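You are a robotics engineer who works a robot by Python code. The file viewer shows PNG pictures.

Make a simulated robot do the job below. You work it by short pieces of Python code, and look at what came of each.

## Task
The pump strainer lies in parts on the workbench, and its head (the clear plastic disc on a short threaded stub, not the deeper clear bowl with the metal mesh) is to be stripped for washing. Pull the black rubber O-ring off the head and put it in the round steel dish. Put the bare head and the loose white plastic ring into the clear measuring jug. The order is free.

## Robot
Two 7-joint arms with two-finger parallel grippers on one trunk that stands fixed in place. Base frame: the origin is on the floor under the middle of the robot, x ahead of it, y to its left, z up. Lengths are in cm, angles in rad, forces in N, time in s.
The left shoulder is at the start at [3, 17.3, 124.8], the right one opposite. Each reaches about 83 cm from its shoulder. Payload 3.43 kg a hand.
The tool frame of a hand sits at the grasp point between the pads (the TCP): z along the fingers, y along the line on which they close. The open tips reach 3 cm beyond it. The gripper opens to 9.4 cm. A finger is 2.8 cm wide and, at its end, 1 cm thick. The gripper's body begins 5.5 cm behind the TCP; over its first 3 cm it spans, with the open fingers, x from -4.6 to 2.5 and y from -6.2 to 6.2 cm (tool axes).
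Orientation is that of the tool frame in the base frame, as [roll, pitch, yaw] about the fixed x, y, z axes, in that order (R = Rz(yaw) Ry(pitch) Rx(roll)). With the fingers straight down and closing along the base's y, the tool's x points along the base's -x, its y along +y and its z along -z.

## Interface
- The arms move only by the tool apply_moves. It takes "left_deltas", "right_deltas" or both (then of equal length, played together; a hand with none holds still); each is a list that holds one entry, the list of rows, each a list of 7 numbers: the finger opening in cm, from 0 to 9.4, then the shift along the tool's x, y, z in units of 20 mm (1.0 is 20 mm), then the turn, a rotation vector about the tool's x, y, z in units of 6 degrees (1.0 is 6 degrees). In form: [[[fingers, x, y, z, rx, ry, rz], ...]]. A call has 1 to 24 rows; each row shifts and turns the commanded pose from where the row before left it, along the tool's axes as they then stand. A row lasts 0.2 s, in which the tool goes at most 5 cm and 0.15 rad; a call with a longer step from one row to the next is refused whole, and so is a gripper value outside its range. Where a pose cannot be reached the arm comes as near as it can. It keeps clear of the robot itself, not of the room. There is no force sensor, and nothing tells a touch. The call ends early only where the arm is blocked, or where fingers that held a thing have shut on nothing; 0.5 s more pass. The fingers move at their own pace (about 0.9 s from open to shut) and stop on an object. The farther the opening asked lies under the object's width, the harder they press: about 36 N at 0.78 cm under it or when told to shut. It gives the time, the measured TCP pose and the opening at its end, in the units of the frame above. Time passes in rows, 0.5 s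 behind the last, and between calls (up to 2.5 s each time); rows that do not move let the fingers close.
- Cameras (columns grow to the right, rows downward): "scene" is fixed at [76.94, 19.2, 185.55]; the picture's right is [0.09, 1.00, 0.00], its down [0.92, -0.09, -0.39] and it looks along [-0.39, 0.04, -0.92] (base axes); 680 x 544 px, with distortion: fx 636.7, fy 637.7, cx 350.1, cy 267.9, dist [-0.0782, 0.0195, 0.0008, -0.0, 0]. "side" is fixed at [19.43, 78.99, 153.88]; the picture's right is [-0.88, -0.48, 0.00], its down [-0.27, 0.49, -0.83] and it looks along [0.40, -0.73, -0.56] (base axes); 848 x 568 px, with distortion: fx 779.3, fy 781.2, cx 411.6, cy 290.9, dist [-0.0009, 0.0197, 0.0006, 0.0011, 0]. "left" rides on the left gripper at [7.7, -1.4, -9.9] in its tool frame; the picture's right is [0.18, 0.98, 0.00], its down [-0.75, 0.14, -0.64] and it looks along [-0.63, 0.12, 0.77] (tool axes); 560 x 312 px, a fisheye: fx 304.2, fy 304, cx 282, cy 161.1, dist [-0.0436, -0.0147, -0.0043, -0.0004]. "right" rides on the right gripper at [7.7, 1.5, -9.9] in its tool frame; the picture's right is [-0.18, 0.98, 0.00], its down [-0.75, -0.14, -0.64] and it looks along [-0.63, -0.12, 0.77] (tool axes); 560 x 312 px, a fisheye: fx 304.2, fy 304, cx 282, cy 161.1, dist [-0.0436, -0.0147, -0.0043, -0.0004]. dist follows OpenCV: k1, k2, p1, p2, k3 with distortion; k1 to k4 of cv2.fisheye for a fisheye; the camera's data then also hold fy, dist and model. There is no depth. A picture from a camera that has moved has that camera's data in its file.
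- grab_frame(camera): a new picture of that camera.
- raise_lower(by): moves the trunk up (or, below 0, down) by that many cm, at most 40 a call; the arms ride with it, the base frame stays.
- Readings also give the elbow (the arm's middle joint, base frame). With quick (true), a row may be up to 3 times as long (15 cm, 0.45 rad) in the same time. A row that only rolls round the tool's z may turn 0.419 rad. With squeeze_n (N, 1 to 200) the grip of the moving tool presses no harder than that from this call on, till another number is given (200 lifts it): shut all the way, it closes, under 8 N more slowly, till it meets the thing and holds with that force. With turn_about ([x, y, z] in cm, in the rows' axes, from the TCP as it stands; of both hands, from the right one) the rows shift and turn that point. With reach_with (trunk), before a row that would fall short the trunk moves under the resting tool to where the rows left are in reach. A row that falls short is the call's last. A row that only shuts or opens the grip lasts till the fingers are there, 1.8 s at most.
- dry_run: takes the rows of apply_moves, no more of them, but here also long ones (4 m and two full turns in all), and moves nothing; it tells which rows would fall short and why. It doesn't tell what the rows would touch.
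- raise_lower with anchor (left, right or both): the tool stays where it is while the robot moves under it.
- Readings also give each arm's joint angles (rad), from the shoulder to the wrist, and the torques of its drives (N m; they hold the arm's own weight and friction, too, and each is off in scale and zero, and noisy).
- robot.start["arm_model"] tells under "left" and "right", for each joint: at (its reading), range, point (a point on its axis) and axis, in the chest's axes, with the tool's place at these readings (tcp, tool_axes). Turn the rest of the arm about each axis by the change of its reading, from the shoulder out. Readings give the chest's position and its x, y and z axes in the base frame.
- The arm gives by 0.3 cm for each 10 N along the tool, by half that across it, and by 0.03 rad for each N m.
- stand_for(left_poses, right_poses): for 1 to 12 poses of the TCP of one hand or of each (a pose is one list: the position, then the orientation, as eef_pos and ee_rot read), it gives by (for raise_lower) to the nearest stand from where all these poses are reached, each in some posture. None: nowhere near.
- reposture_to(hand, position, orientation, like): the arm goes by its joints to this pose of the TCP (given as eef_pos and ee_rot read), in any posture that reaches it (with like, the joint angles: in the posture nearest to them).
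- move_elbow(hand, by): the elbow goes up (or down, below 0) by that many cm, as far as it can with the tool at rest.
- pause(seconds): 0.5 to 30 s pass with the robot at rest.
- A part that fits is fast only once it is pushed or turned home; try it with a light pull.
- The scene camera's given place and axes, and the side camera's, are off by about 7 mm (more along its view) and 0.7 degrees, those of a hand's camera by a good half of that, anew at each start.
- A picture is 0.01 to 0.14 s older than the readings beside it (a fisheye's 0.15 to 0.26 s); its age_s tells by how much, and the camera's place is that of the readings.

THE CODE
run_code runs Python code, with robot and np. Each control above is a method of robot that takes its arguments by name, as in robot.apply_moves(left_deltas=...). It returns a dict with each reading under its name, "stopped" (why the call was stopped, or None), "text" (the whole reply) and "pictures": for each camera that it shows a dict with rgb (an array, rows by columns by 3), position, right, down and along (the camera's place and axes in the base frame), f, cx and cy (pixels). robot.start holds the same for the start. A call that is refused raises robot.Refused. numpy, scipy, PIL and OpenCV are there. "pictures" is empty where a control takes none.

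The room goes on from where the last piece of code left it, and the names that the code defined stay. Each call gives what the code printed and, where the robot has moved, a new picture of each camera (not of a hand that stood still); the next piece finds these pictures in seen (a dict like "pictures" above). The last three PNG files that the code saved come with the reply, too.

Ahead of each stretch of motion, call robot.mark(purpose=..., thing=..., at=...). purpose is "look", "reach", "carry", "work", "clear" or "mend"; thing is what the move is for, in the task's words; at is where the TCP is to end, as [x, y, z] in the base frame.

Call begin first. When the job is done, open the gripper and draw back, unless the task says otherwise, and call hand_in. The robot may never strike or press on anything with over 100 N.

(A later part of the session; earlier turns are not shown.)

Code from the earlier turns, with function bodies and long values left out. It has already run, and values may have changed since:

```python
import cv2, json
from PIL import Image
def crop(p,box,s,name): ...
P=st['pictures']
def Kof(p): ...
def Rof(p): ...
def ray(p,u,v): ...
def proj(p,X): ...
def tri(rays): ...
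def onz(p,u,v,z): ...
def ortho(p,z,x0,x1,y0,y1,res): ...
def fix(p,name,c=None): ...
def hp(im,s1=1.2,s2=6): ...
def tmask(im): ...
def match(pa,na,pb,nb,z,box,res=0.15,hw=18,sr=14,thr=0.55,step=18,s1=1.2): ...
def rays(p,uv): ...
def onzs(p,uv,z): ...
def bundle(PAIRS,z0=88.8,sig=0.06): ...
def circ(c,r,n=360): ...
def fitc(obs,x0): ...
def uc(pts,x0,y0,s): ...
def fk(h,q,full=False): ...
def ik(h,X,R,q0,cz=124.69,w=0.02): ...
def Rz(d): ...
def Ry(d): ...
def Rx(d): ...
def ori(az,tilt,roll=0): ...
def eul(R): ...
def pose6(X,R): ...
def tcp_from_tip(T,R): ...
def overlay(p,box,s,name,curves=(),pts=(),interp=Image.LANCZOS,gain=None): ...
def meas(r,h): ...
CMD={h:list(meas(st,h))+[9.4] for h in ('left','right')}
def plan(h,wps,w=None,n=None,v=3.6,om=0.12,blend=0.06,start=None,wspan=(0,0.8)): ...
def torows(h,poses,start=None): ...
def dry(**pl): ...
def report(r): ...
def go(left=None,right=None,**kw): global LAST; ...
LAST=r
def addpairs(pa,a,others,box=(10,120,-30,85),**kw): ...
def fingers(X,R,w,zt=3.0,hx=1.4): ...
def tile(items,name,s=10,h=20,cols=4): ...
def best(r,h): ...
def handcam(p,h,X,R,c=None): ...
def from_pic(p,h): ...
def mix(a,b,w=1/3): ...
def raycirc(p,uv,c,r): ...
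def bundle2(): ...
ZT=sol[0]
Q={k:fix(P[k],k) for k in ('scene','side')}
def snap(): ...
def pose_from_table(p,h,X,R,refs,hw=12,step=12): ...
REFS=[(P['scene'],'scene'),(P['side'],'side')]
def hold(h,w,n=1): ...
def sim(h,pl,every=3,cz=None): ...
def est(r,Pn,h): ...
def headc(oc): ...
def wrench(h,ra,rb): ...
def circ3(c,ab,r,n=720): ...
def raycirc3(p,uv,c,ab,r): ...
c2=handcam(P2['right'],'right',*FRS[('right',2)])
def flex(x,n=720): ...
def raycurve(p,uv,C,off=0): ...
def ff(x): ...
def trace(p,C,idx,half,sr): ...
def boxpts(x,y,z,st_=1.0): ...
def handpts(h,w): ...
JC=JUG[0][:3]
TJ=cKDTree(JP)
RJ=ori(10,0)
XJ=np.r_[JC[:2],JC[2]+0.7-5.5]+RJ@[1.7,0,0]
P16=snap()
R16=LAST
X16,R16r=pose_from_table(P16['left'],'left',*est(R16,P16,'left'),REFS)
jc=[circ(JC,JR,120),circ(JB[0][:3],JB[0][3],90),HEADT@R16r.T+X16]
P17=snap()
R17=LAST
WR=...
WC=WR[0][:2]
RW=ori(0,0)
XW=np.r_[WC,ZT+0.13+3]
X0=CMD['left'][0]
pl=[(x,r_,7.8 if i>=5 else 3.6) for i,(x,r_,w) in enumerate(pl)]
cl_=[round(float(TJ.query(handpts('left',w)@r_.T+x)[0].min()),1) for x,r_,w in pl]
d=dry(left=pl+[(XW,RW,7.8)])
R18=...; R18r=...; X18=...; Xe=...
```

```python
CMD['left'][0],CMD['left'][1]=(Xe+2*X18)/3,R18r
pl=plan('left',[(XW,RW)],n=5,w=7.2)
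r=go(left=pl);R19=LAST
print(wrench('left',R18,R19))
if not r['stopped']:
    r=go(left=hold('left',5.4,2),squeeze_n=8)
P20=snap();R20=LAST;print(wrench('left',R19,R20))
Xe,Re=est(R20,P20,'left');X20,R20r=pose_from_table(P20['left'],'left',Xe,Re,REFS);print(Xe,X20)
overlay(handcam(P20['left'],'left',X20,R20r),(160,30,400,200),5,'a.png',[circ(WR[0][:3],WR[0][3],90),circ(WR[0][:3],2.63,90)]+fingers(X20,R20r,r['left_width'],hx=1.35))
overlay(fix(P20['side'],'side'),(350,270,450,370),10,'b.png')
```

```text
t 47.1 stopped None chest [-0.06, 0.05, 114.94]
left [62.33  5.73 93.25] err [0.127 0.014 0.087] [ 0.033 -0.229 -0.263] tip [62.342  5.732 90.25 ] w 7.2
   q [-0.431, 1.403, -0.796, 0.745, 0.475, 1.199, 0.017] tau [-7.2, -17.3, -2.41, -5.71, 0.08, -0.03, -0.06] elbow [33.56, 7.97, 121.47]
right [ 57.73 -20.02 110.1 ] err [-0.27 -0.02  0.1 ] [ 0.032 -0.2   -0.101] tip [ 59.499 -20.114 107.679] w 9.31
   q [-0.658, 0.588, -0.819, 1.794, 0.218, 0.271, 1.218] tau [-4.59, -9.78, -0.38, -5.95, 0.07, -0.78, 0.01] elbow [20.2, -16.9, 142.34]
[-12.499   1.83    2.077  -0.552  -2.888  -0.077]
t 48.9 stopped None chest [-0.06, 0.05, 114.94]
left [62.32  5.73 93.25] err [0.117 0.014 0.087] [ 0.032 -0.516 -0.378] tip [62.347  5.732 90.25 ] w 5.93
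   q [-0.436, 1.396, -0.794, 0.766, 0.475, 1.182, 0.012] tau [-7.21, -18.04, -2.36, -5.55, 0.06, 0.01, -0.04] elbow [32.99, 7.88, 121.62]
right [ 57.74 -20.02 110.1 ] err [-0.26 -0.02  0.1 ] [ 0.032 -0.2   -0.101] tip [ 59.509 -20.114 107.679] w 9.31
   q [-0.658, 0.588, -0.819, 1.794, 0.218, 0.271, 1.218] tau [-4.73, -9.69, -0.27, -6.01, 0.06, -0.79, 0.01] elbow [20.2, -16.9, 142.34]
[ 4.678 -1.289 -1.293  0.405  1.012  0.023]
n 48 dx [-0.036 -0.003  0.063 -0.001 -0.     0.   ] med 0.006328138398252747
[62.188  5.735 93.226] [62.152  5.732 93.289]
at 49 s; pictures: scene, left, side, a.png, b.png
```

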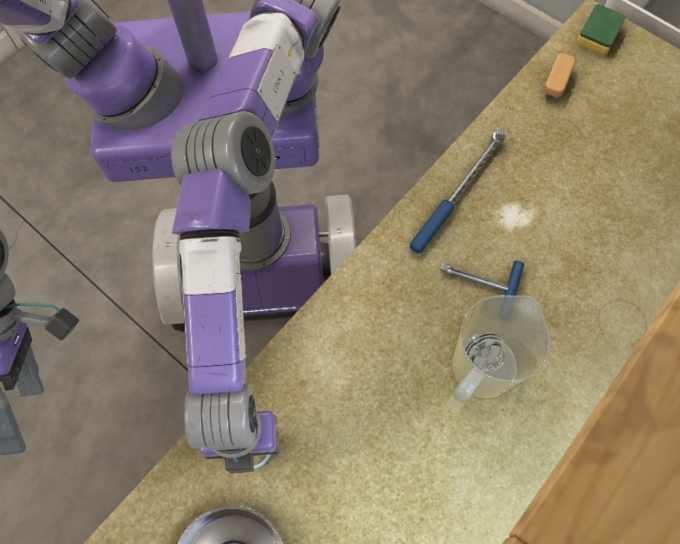

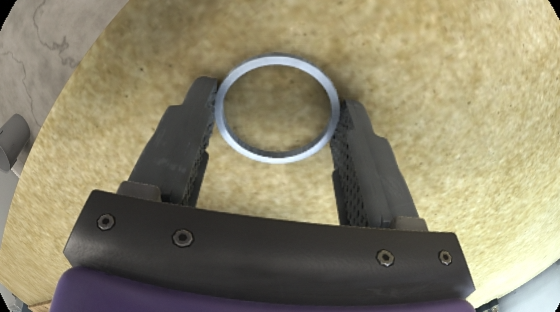

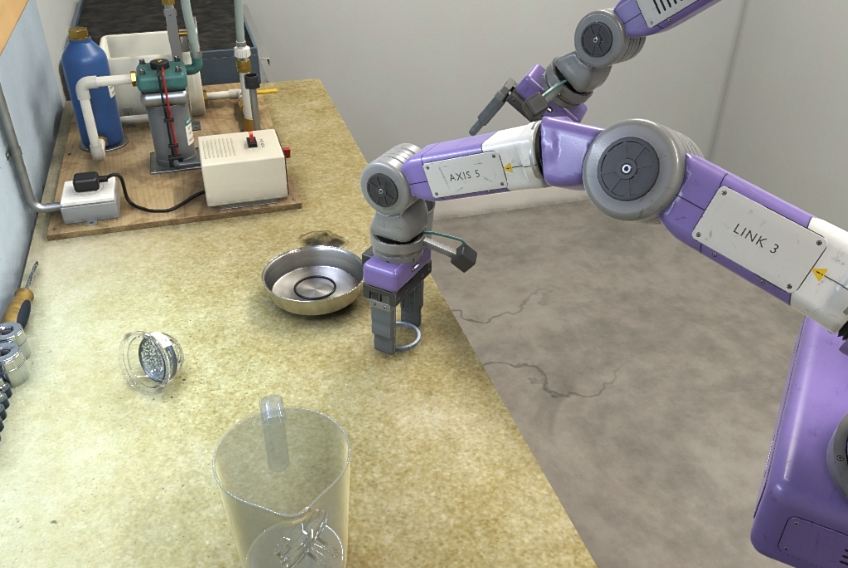

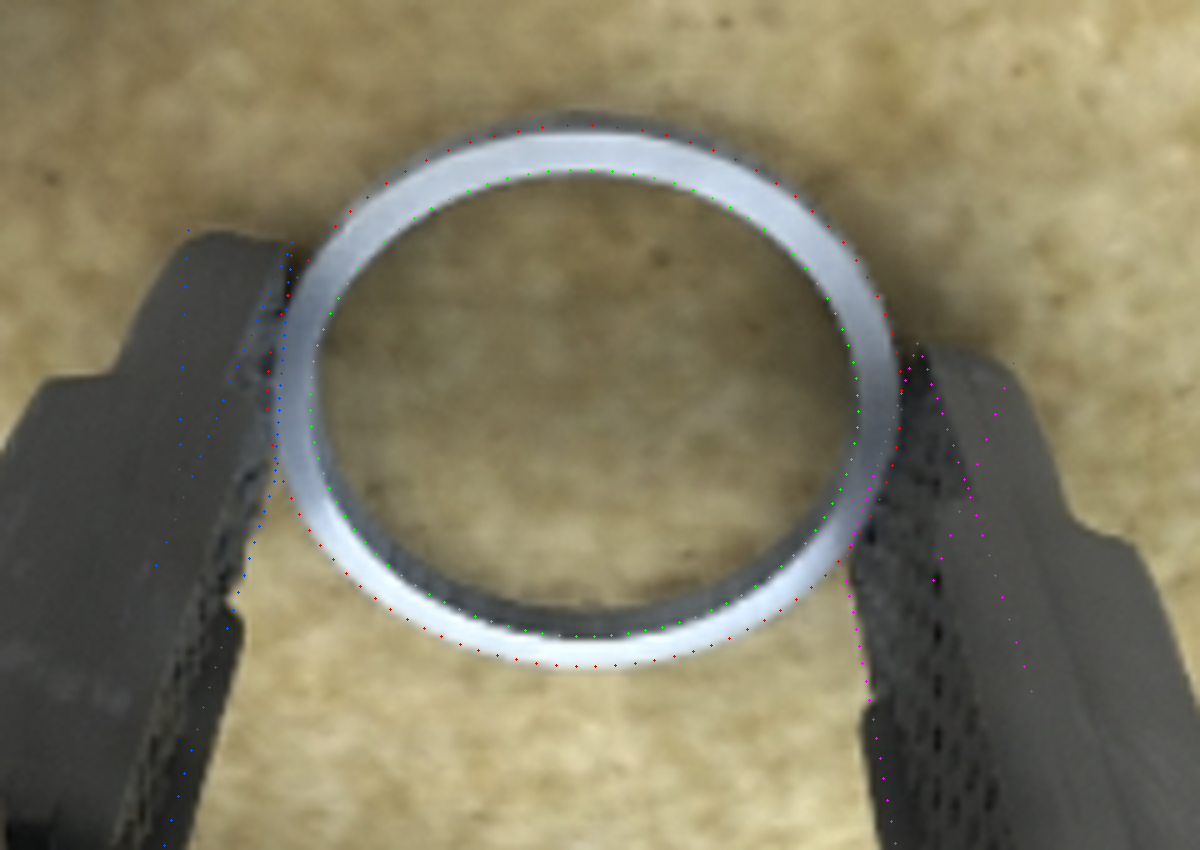

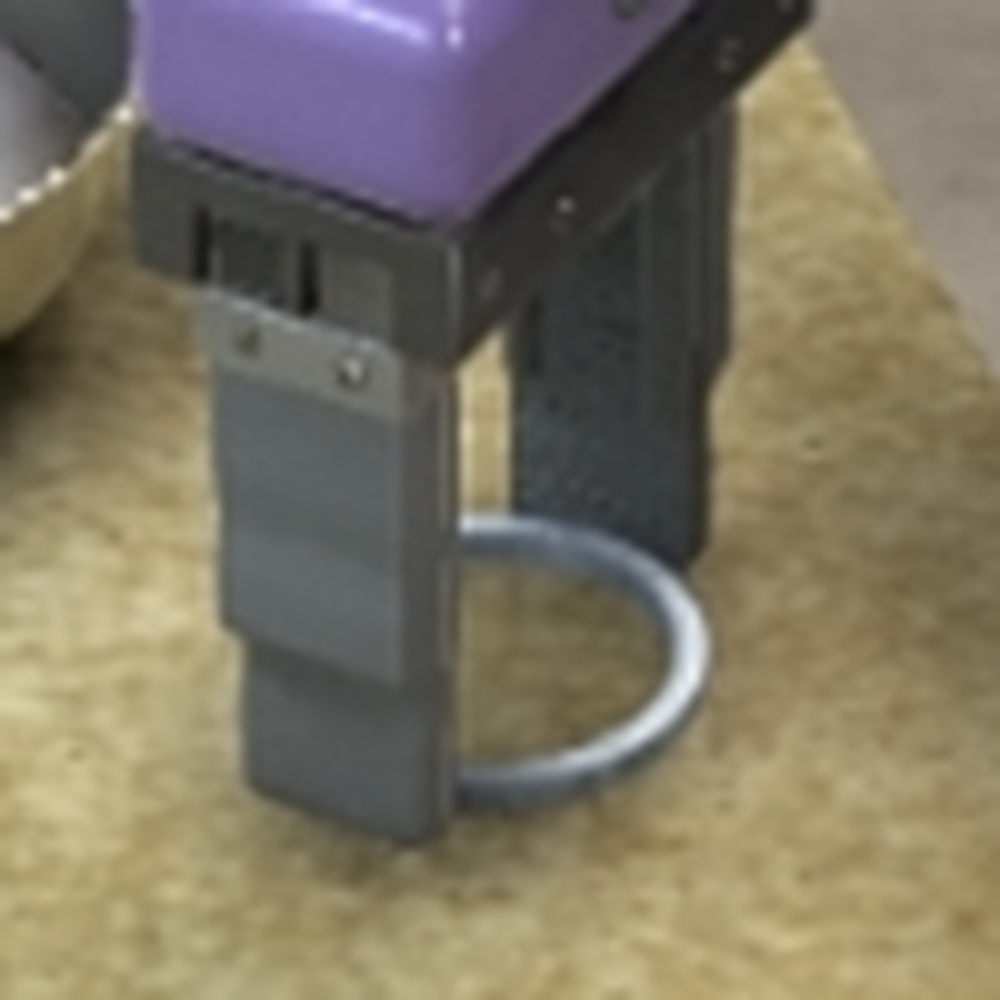

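```python
overlay(P20['side'],(235,480,355,568),9,'a.png',gain=1.5)
overlay(P20['scene'],(450,315,530,395),12,'b.png',gain=1.3)
```

```text
at 49 s; pictures: a.png, b.png
```

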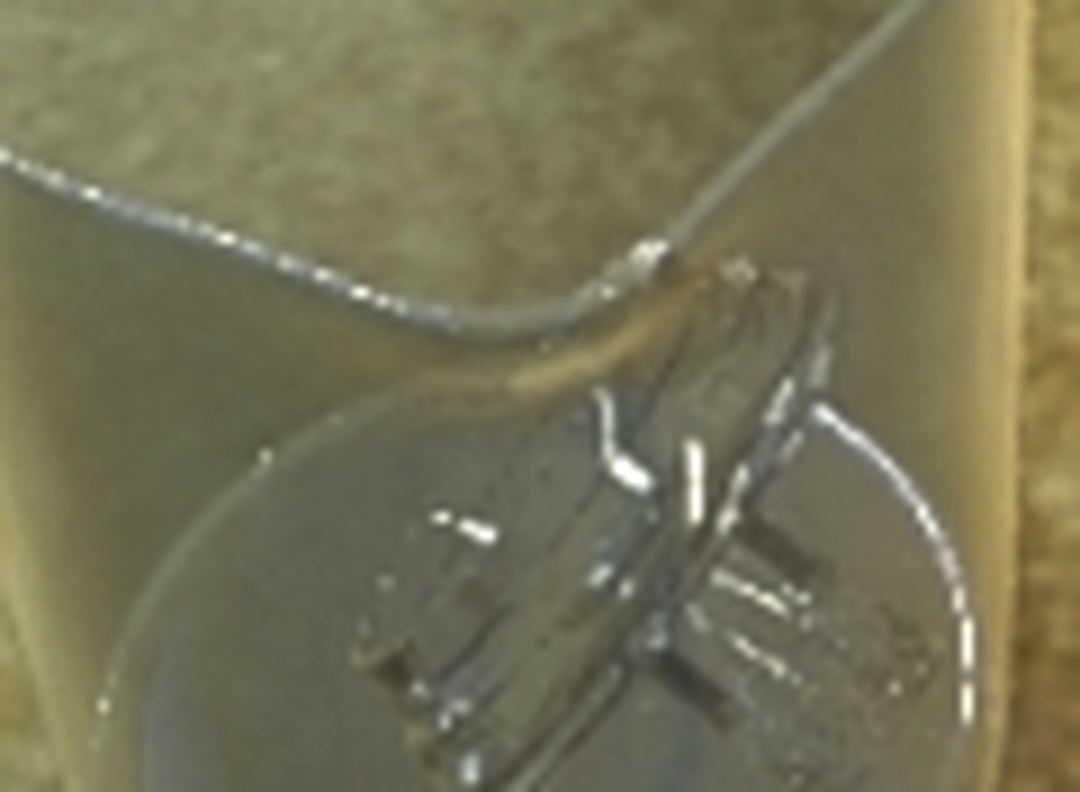

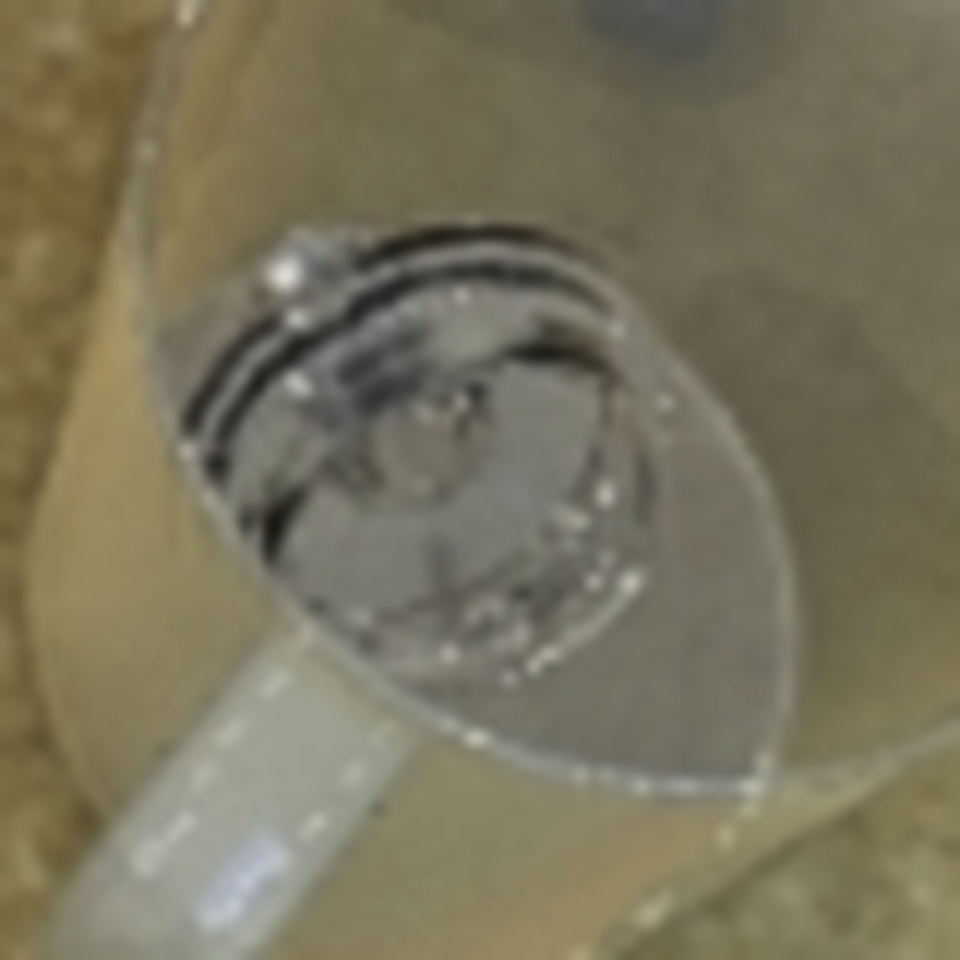

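```python
CMD['left'][0],CMD['left'][1]=(Xe+X20)/2,R20r
RJ2=ori(12,0);XJ2=np.r_[JC[0],JC[1]+0.03,101.6]
X0=CMD['left'][0]
pl=plan('left',[(X0+[-0.3,0.3,6],RW),(np.array([57.3,25,110.5]),ori(6,0)),(XJ2+[0,0,10.5],RJ2),(XJ2+[0,0,6.5],RJ2)],v=2.9,blend=0.045)
cl_=[round(float(TJ.query(handpts('left',6)@r_.T+x)[0].min()),1) for x,r_,w in pl];print(len(pl),cl_)
d=dry(left=pl)
if 'every row' in d['text'] and min(cl_)>1.2:
    robot.mark(purpose='carry',thing='white plastic ring, into the measuring jug',at=[float(a) for a in XJ2])
    r=go(left=pl)
    P21=snap();R21=LAST
    Xe,Re=est(R21,P21,'left');X21,R21r=pose_from_table(P21['left'],'left',Xe,Re,REFS);print(Xe,X21)
    c21=handcam(P21['left'],'left',X21,R21r)
    overlay(c21,(100,0,460,240),3,'a.png',jc[:2])
```

```text
20 [22.6, 22.5, 22.0, 20.7, 18.8, 16.6, 14.2, 12.0, 10.1, 8.1, 6.6, 5.5, 4.4, 3.8, 4.3, 4.5, 4.2, 3.1, 2.0, 1.6]
every row is in reach
t 53.3 stopped None chest [-0.05, 0.05, 114.84]
left [ 53.27  41.66 108.03] err [ 0.266  0.052 -0.07 ] [ 0.157 -0.025 -0.163] tip [ 53.271  41.668 105.03 ] w 5.93
   q [-0.098, 0.864, -0.983, 1.038, 0.412, 1.312, -0.459] tau [-5.81, -14.24, -2.76, -5.51, 0.06, -0.07, -0.12] elbow [28.64, 24.27, 132.82]
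right [ 57.74 -20.   110.11] err [-0.26 -0.    0.11] [ 0.032 -0.2   -0.101] tip [ 59.509 -20.094 107.689] w 9.31
   q [-0.661, 0.586, -0.82, 1.792, 0.218, 0.274, 1.22] tau [-4.64, -9.58, -0.38, -6.05, 0.07, -0.8, 0.01] elbow [20.25, -16.58, 142.19]
n 292 dx [-0.068 -0.098  0.084 -0.002  0.001  0.   ] med 0.0112758601755516
[ 53.178  41.63  108.107] [ 53.11   41.532 108.191]
at 53 s; pictures: scene, left, side, a.png
```

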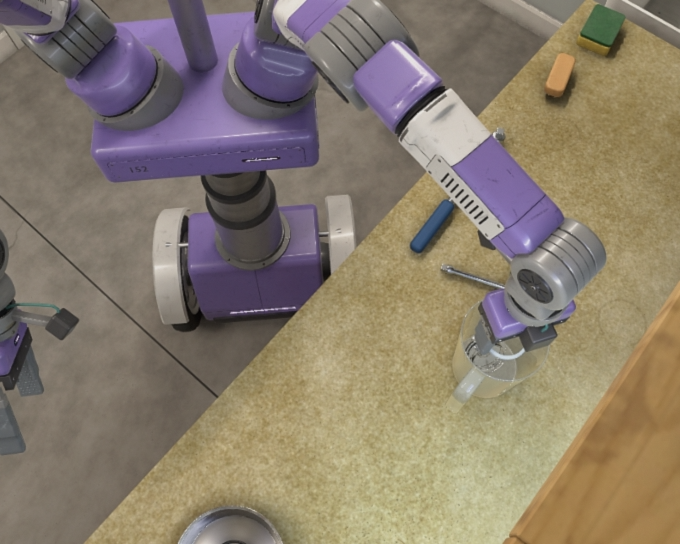

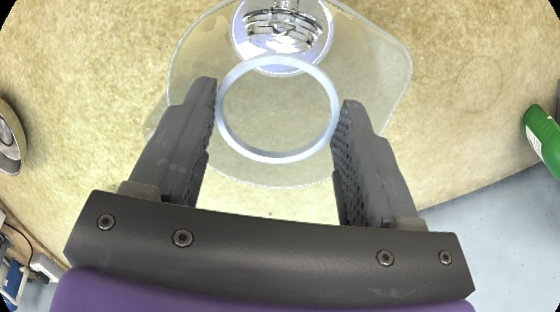

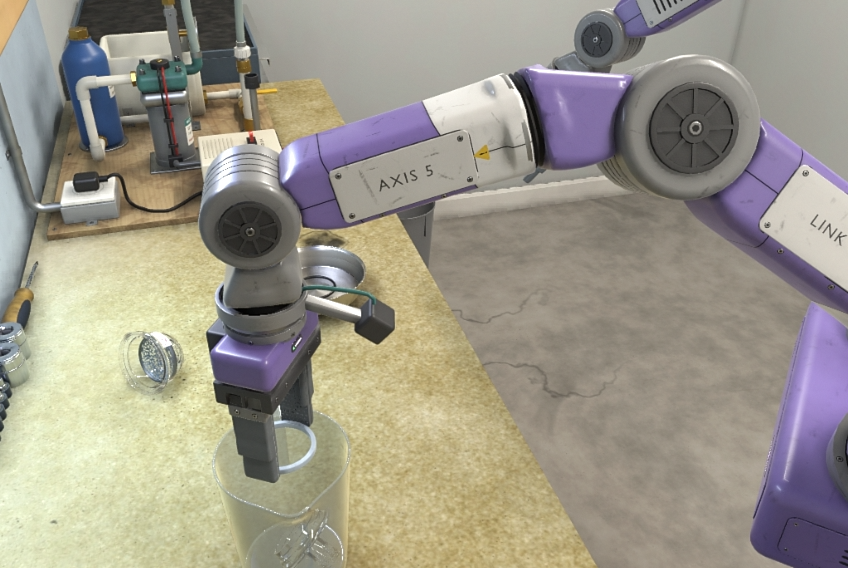

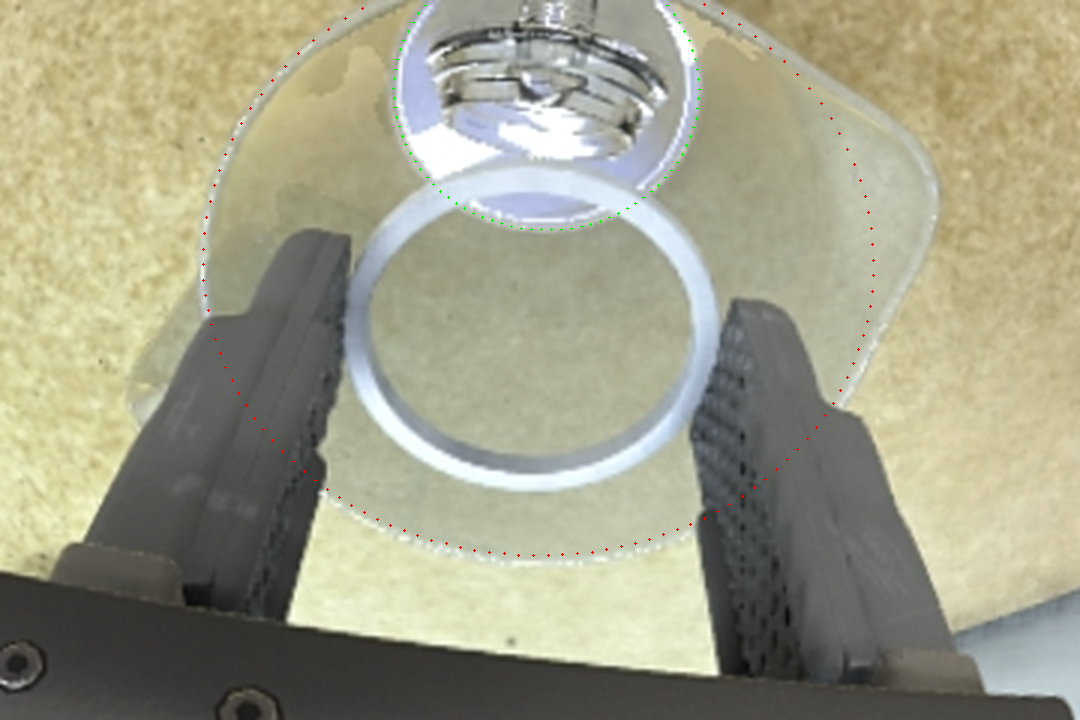

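```python
CMD['left'][0],CMD['left'][1]=X21,R21r
XJ2=np.r_[JC[0]+0.08,JC[1]+0.05,101.2]
pl=plan('left',[(XJ2,RJ2)],v=1.5)
d=dry(left=pl)
if 'every row' in d['text']:
    r=go(left=pl)
    if not r['stopped']:
        robot.mark(purpose='clear',thing='white plastic ring, in the measuring jug',at=[44.0,37.0,120.0])
        r=go(left=hold('left',6.6,1),squeeze_n=200)
P22=snap();R22=LAST
overlay(P22['side'],(180,380,400,568),5,'b.png')
```

```text
every row is in reach
t 55.0 stopped None chest [-0.06, 0.05, 114.84]
left [ 52.96  41.73 100.91] err [-0.124  0.102 -0.29 ] [-0.021 -0.063  0.295] tip [52.963 41.729 97.91 ] w 5.93
   q [-0.061, 0.925, -0.93, 1.154, 0.44, 1.138, -0.483] tau [-5.94, -14.13, -2.5, -5.88, 0.15, 0.01, -0.08] elbow [30.24, 24.76, 131.04]
right [ 57.73 -19.99 110.12] err [-0.27  0.01  0.12] [ 0.032 -0.2   -0.101] tip [ 59.499 -20.084 107.699] w 9.31
   q [-0.661, 0.586, -0.82, 1.792, 0.218, 0.274, 1.22] tau [-4.63, -9.67, -0.33, -6.06, 0.05, -0.81, 0.01] elbow [20.25, -16.58, 142.19]
t 55.8 stopped None chest [-0.06, 0.05, 114.84]
left [ 52.97  41.73 100.9 ] err [-0.114  0.102 -0.3  ] [-0.021 -0.063  0.295] tip [52.973 41.729 97.9  ] w 6.65
   q [-0.061, 0.925, -0.93, 1.154, 0.44, 1.138, -0.483] tau [-6.53, -14.72, -2.88, -5.5, 0.06, 0.02, -0.06] elbow [30.15, 24.52, 130.7]
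right [ 57.73 -20.   110.11] err [-0.27 -0.    0.11] [ 0.032 -0.2   -0.101] tip [ 59.499 -20.094 107.689] w 9.31
   q [-0.661, 0.586, -0.82, 1.792, 0.218, 0.274, 1.22] tau [-4.7, -9.68, -0.34, -6.03, 0.06, -0.8, 0.0] elbow [20.25, -16.58, 142.19]
at 56 s; pictures: scene, left, side, b.png
```

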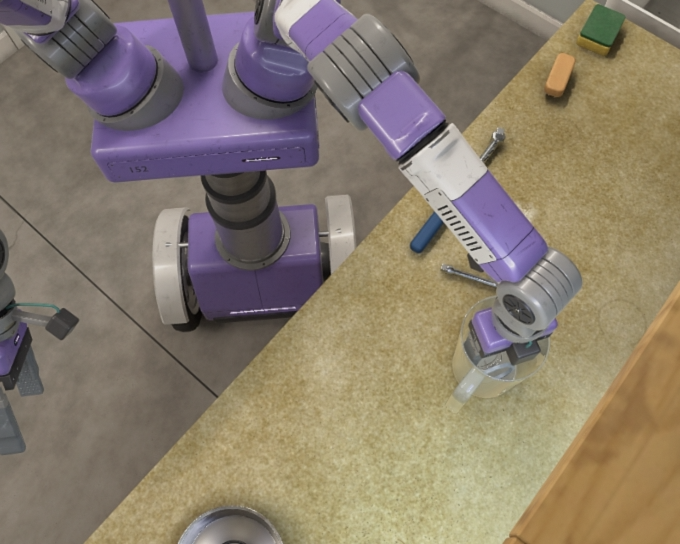

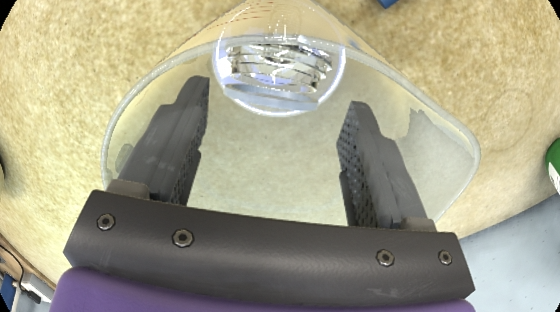

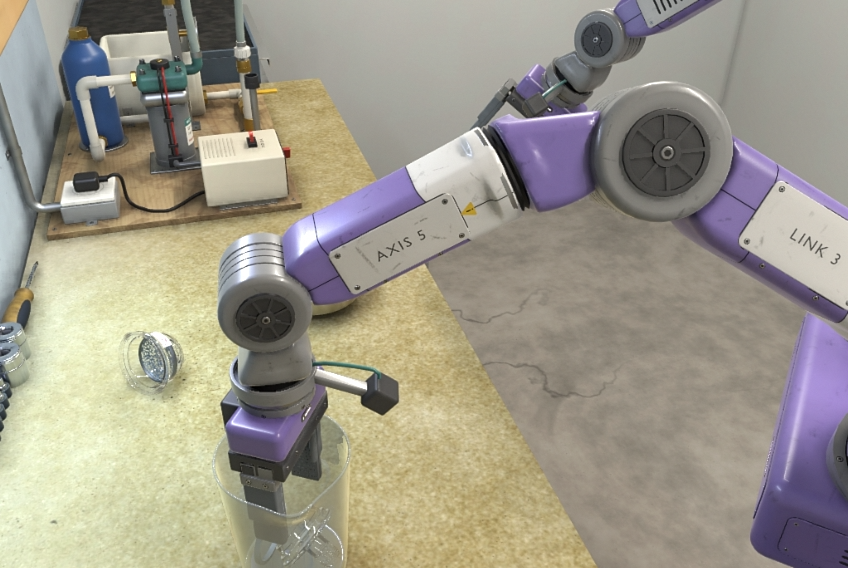

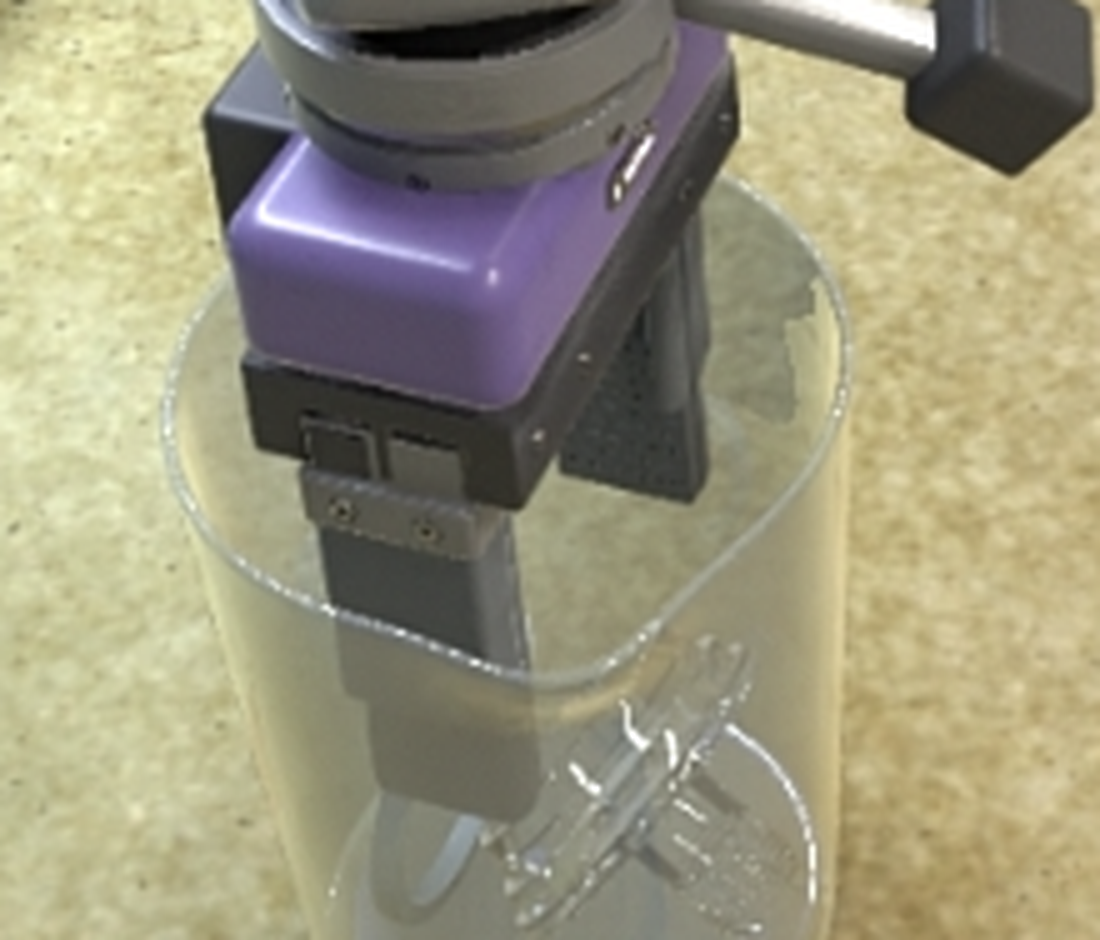

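```python
CMD['left'][0],CMD['left'][1]=est(R22,P22,'left')
X0=CMD['left'][0];XE=np.array([44.,37.,120.])
pl=plan('left',[(X0+[0,0,12],RJ2),(XE,RJ2)],v=2.8,blend=0.07)
pl=[(x,r_,9.4 if x[2]>113 else 6.6) for x,r_,w in pl]
cl_=[round(float(TJ.query(handpts('left',w)@r_.T+x)[0].min()),1) for x,r_,w in pl];print(cl_)
d=dry(left=pl)
if 'every row' in d['text']:
    r=go(left=pl)
P23=snap()
overlay(P23['side'],(100,220,440,568),3,'a.png')
overlay(fix(P23['scene'],'scene'),(430,275,570,415),7,'b.png',jc[:1])
```

```text
[0.3, 0.4, 1.0, 2.0, 4.4, 6.4, 8.0, 9.6, 11.3, 12.5, 13.0]
every row is in reach
t 58.9 stopped None chest [-0.06, 0.04, 114.91]
left [ 44.06  36.93 119.88] err [ 0.06 -0.07 -0.12] [ 0.201  0.043 -0.106] tip [ 44.058  36.941 116.88 ] w 9.41
   q [-0.567, 0.496, -1.21, 1.389, 0.166, 1.367, -0.361] tau [-5.57, -6.27, -1.27, -6.07, 0.02, 0.12, -0.01] elbow [18.96, 21.2, 143.17]
right [ 57.73 -20.   110.11] err [-0.27 -0.    0.11] [ 0.032 -0.2   -0.101] tip [ 59.499 -20.094 107.689] w 9.31
   q [-0.66, 0.588, -0.819, 1.794, 0.218, 0.272, 1.22] tau [-4.76, -10.04, -0.28, -5.95, 0.06, -0.79, 0.01] elbow [20.21, -16.7, 142.35]
at 59 s; pictures: scene, left, side, a.png, b.png
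```

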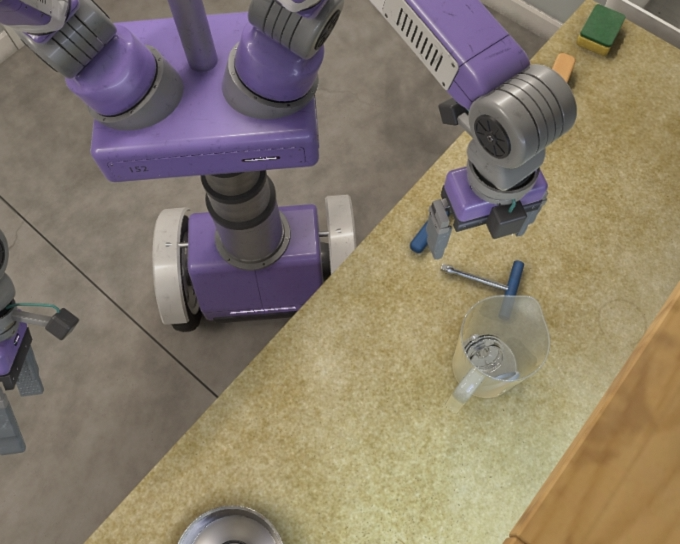

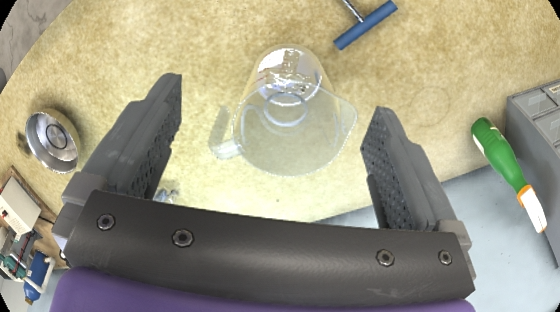

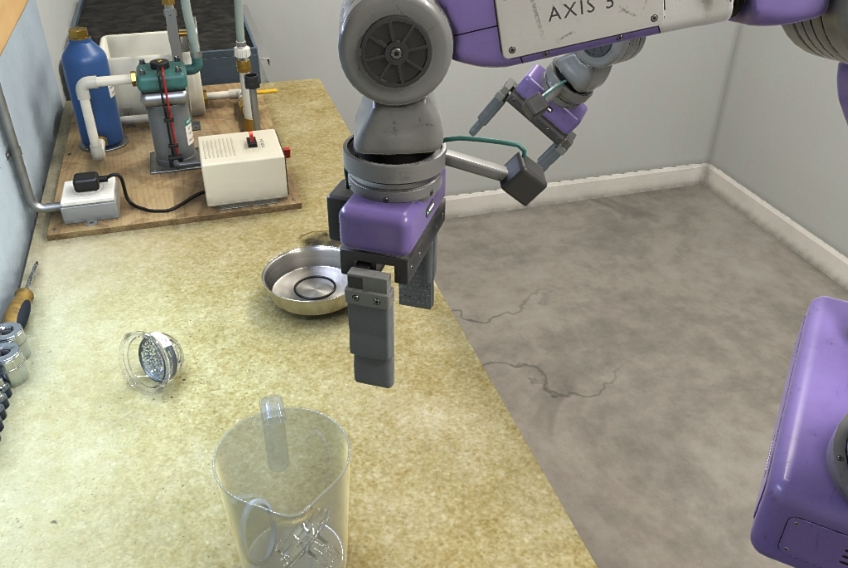

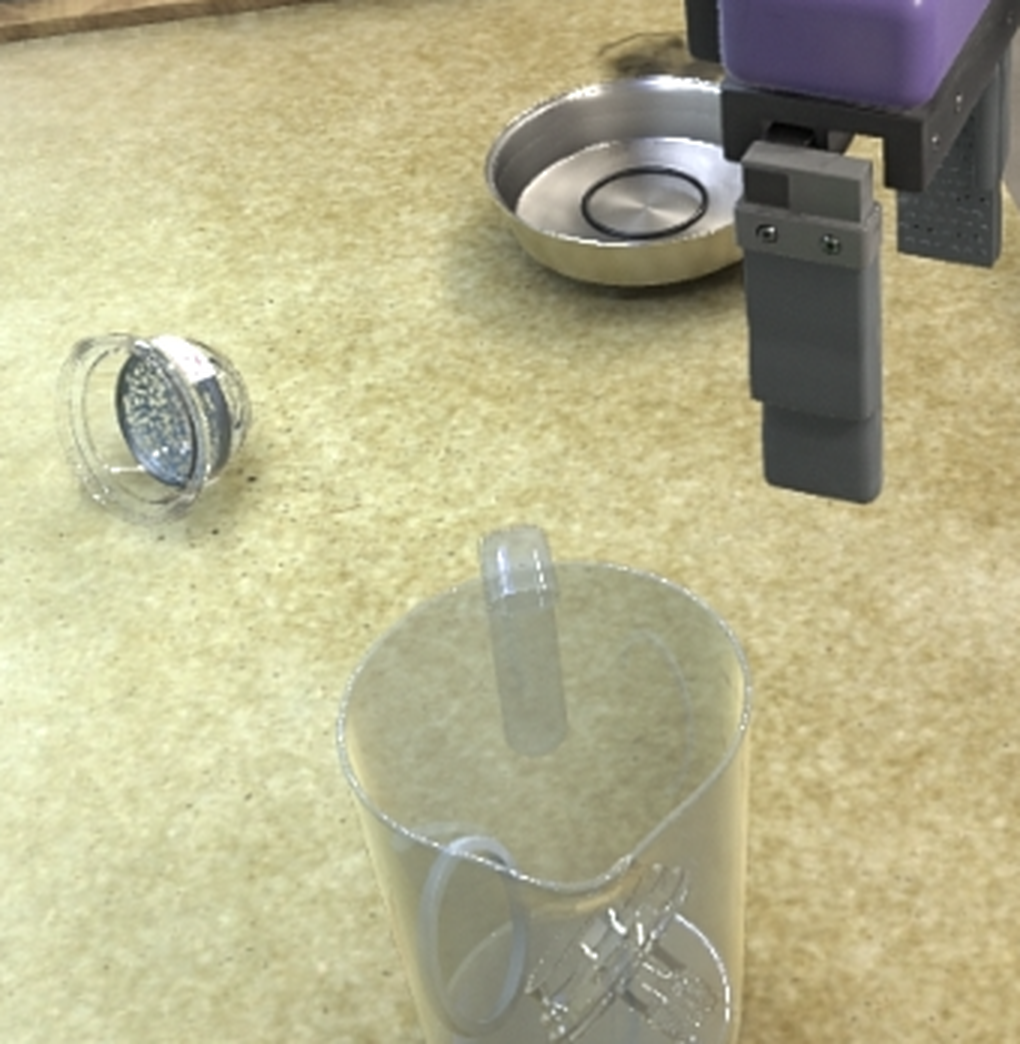

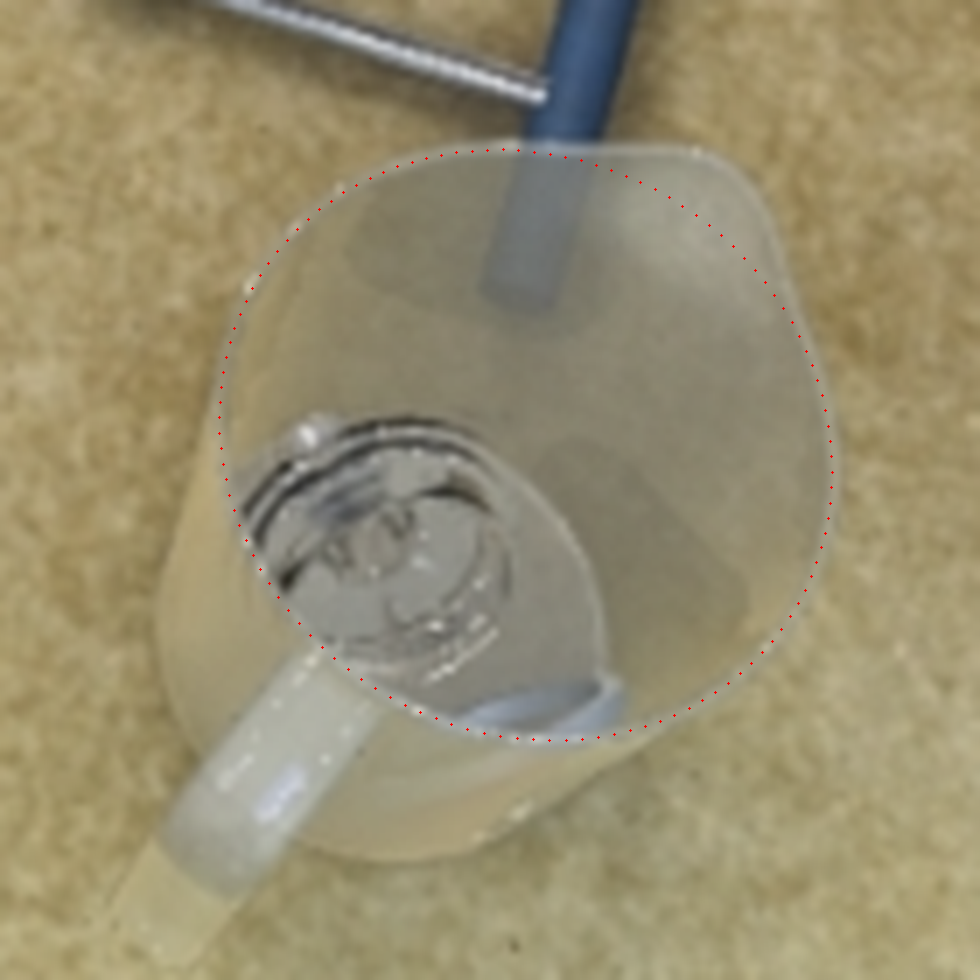

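```python
P24=snap()
a=np.asarray(P23['side']['rgb']).astype(np.uint8)[380:568,190:390];b=np.asarray(P24['side']['rgb']).astype(np.uint8)[380:568,190:390]
Image.fromarray(np.hstack([a,b])).resize((1200,564),Image.LANCZOS).save('a.png')
dd=[cv2.resize(np.clip(np.abs(cv2.GaussianBlur(np.asarray(P24[k]['rgb']).astype(np.float32)-np.asarray(P[k]['rgb']).astype(np.float32),(0,0),1))*4,0,255).astype(np.uint8),None,fx=500/P[k]['rgb'].shape[0],fy=500/P[k]['rgb'].shape[0]) for k in ('scene','side')]
Image.fromarray(np.hstack(dd)).save('b.png')
```

```text
at 59 s; pictures: a.png, b.png
```

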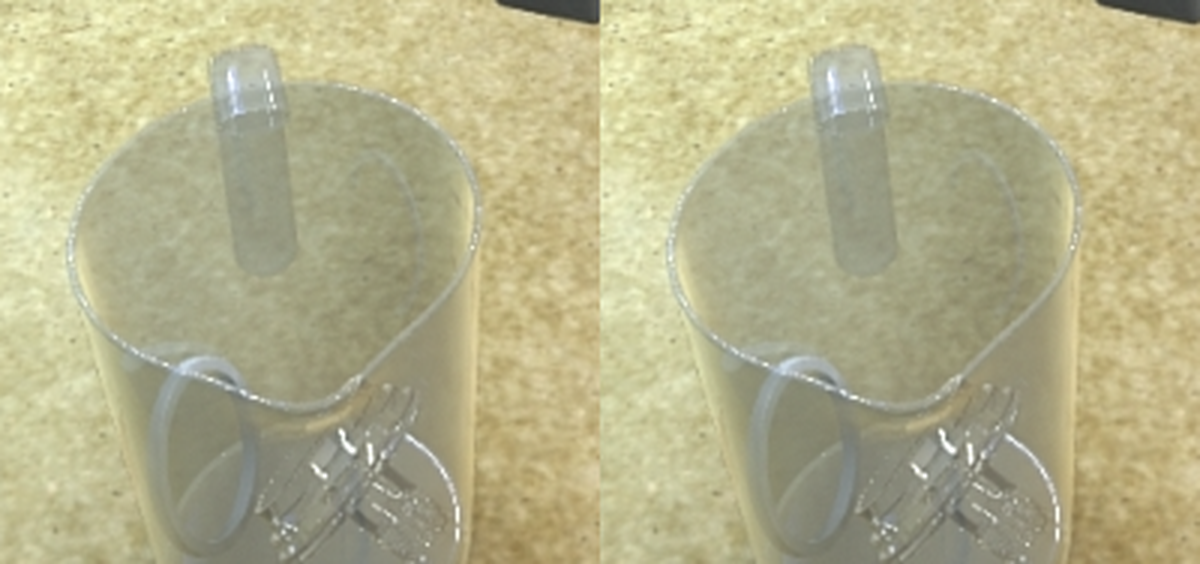

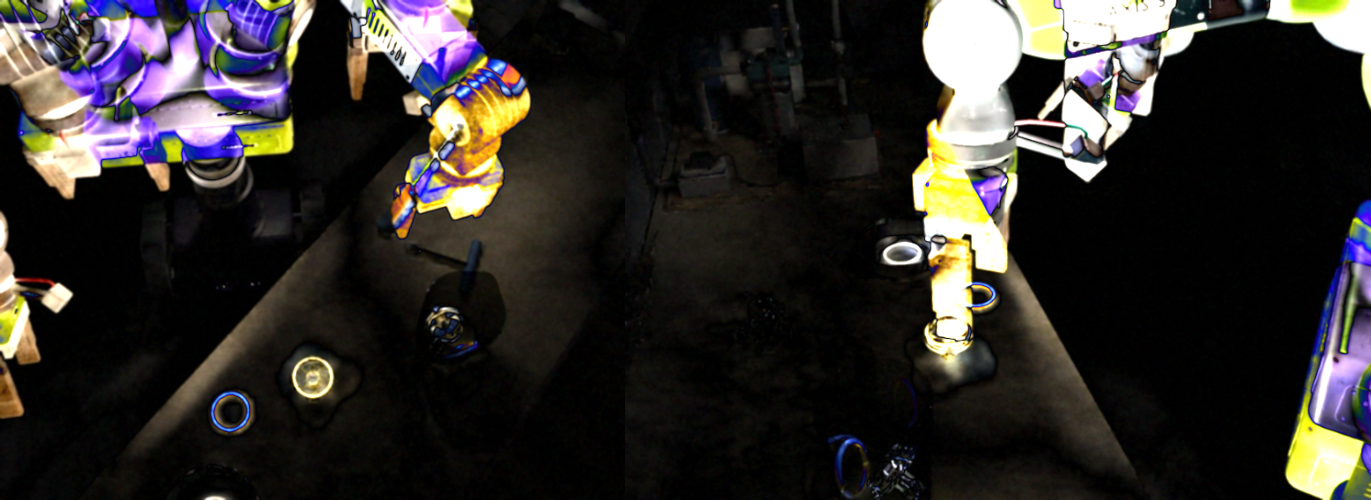

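Request:
hand_in()

```text
Handed in.
```

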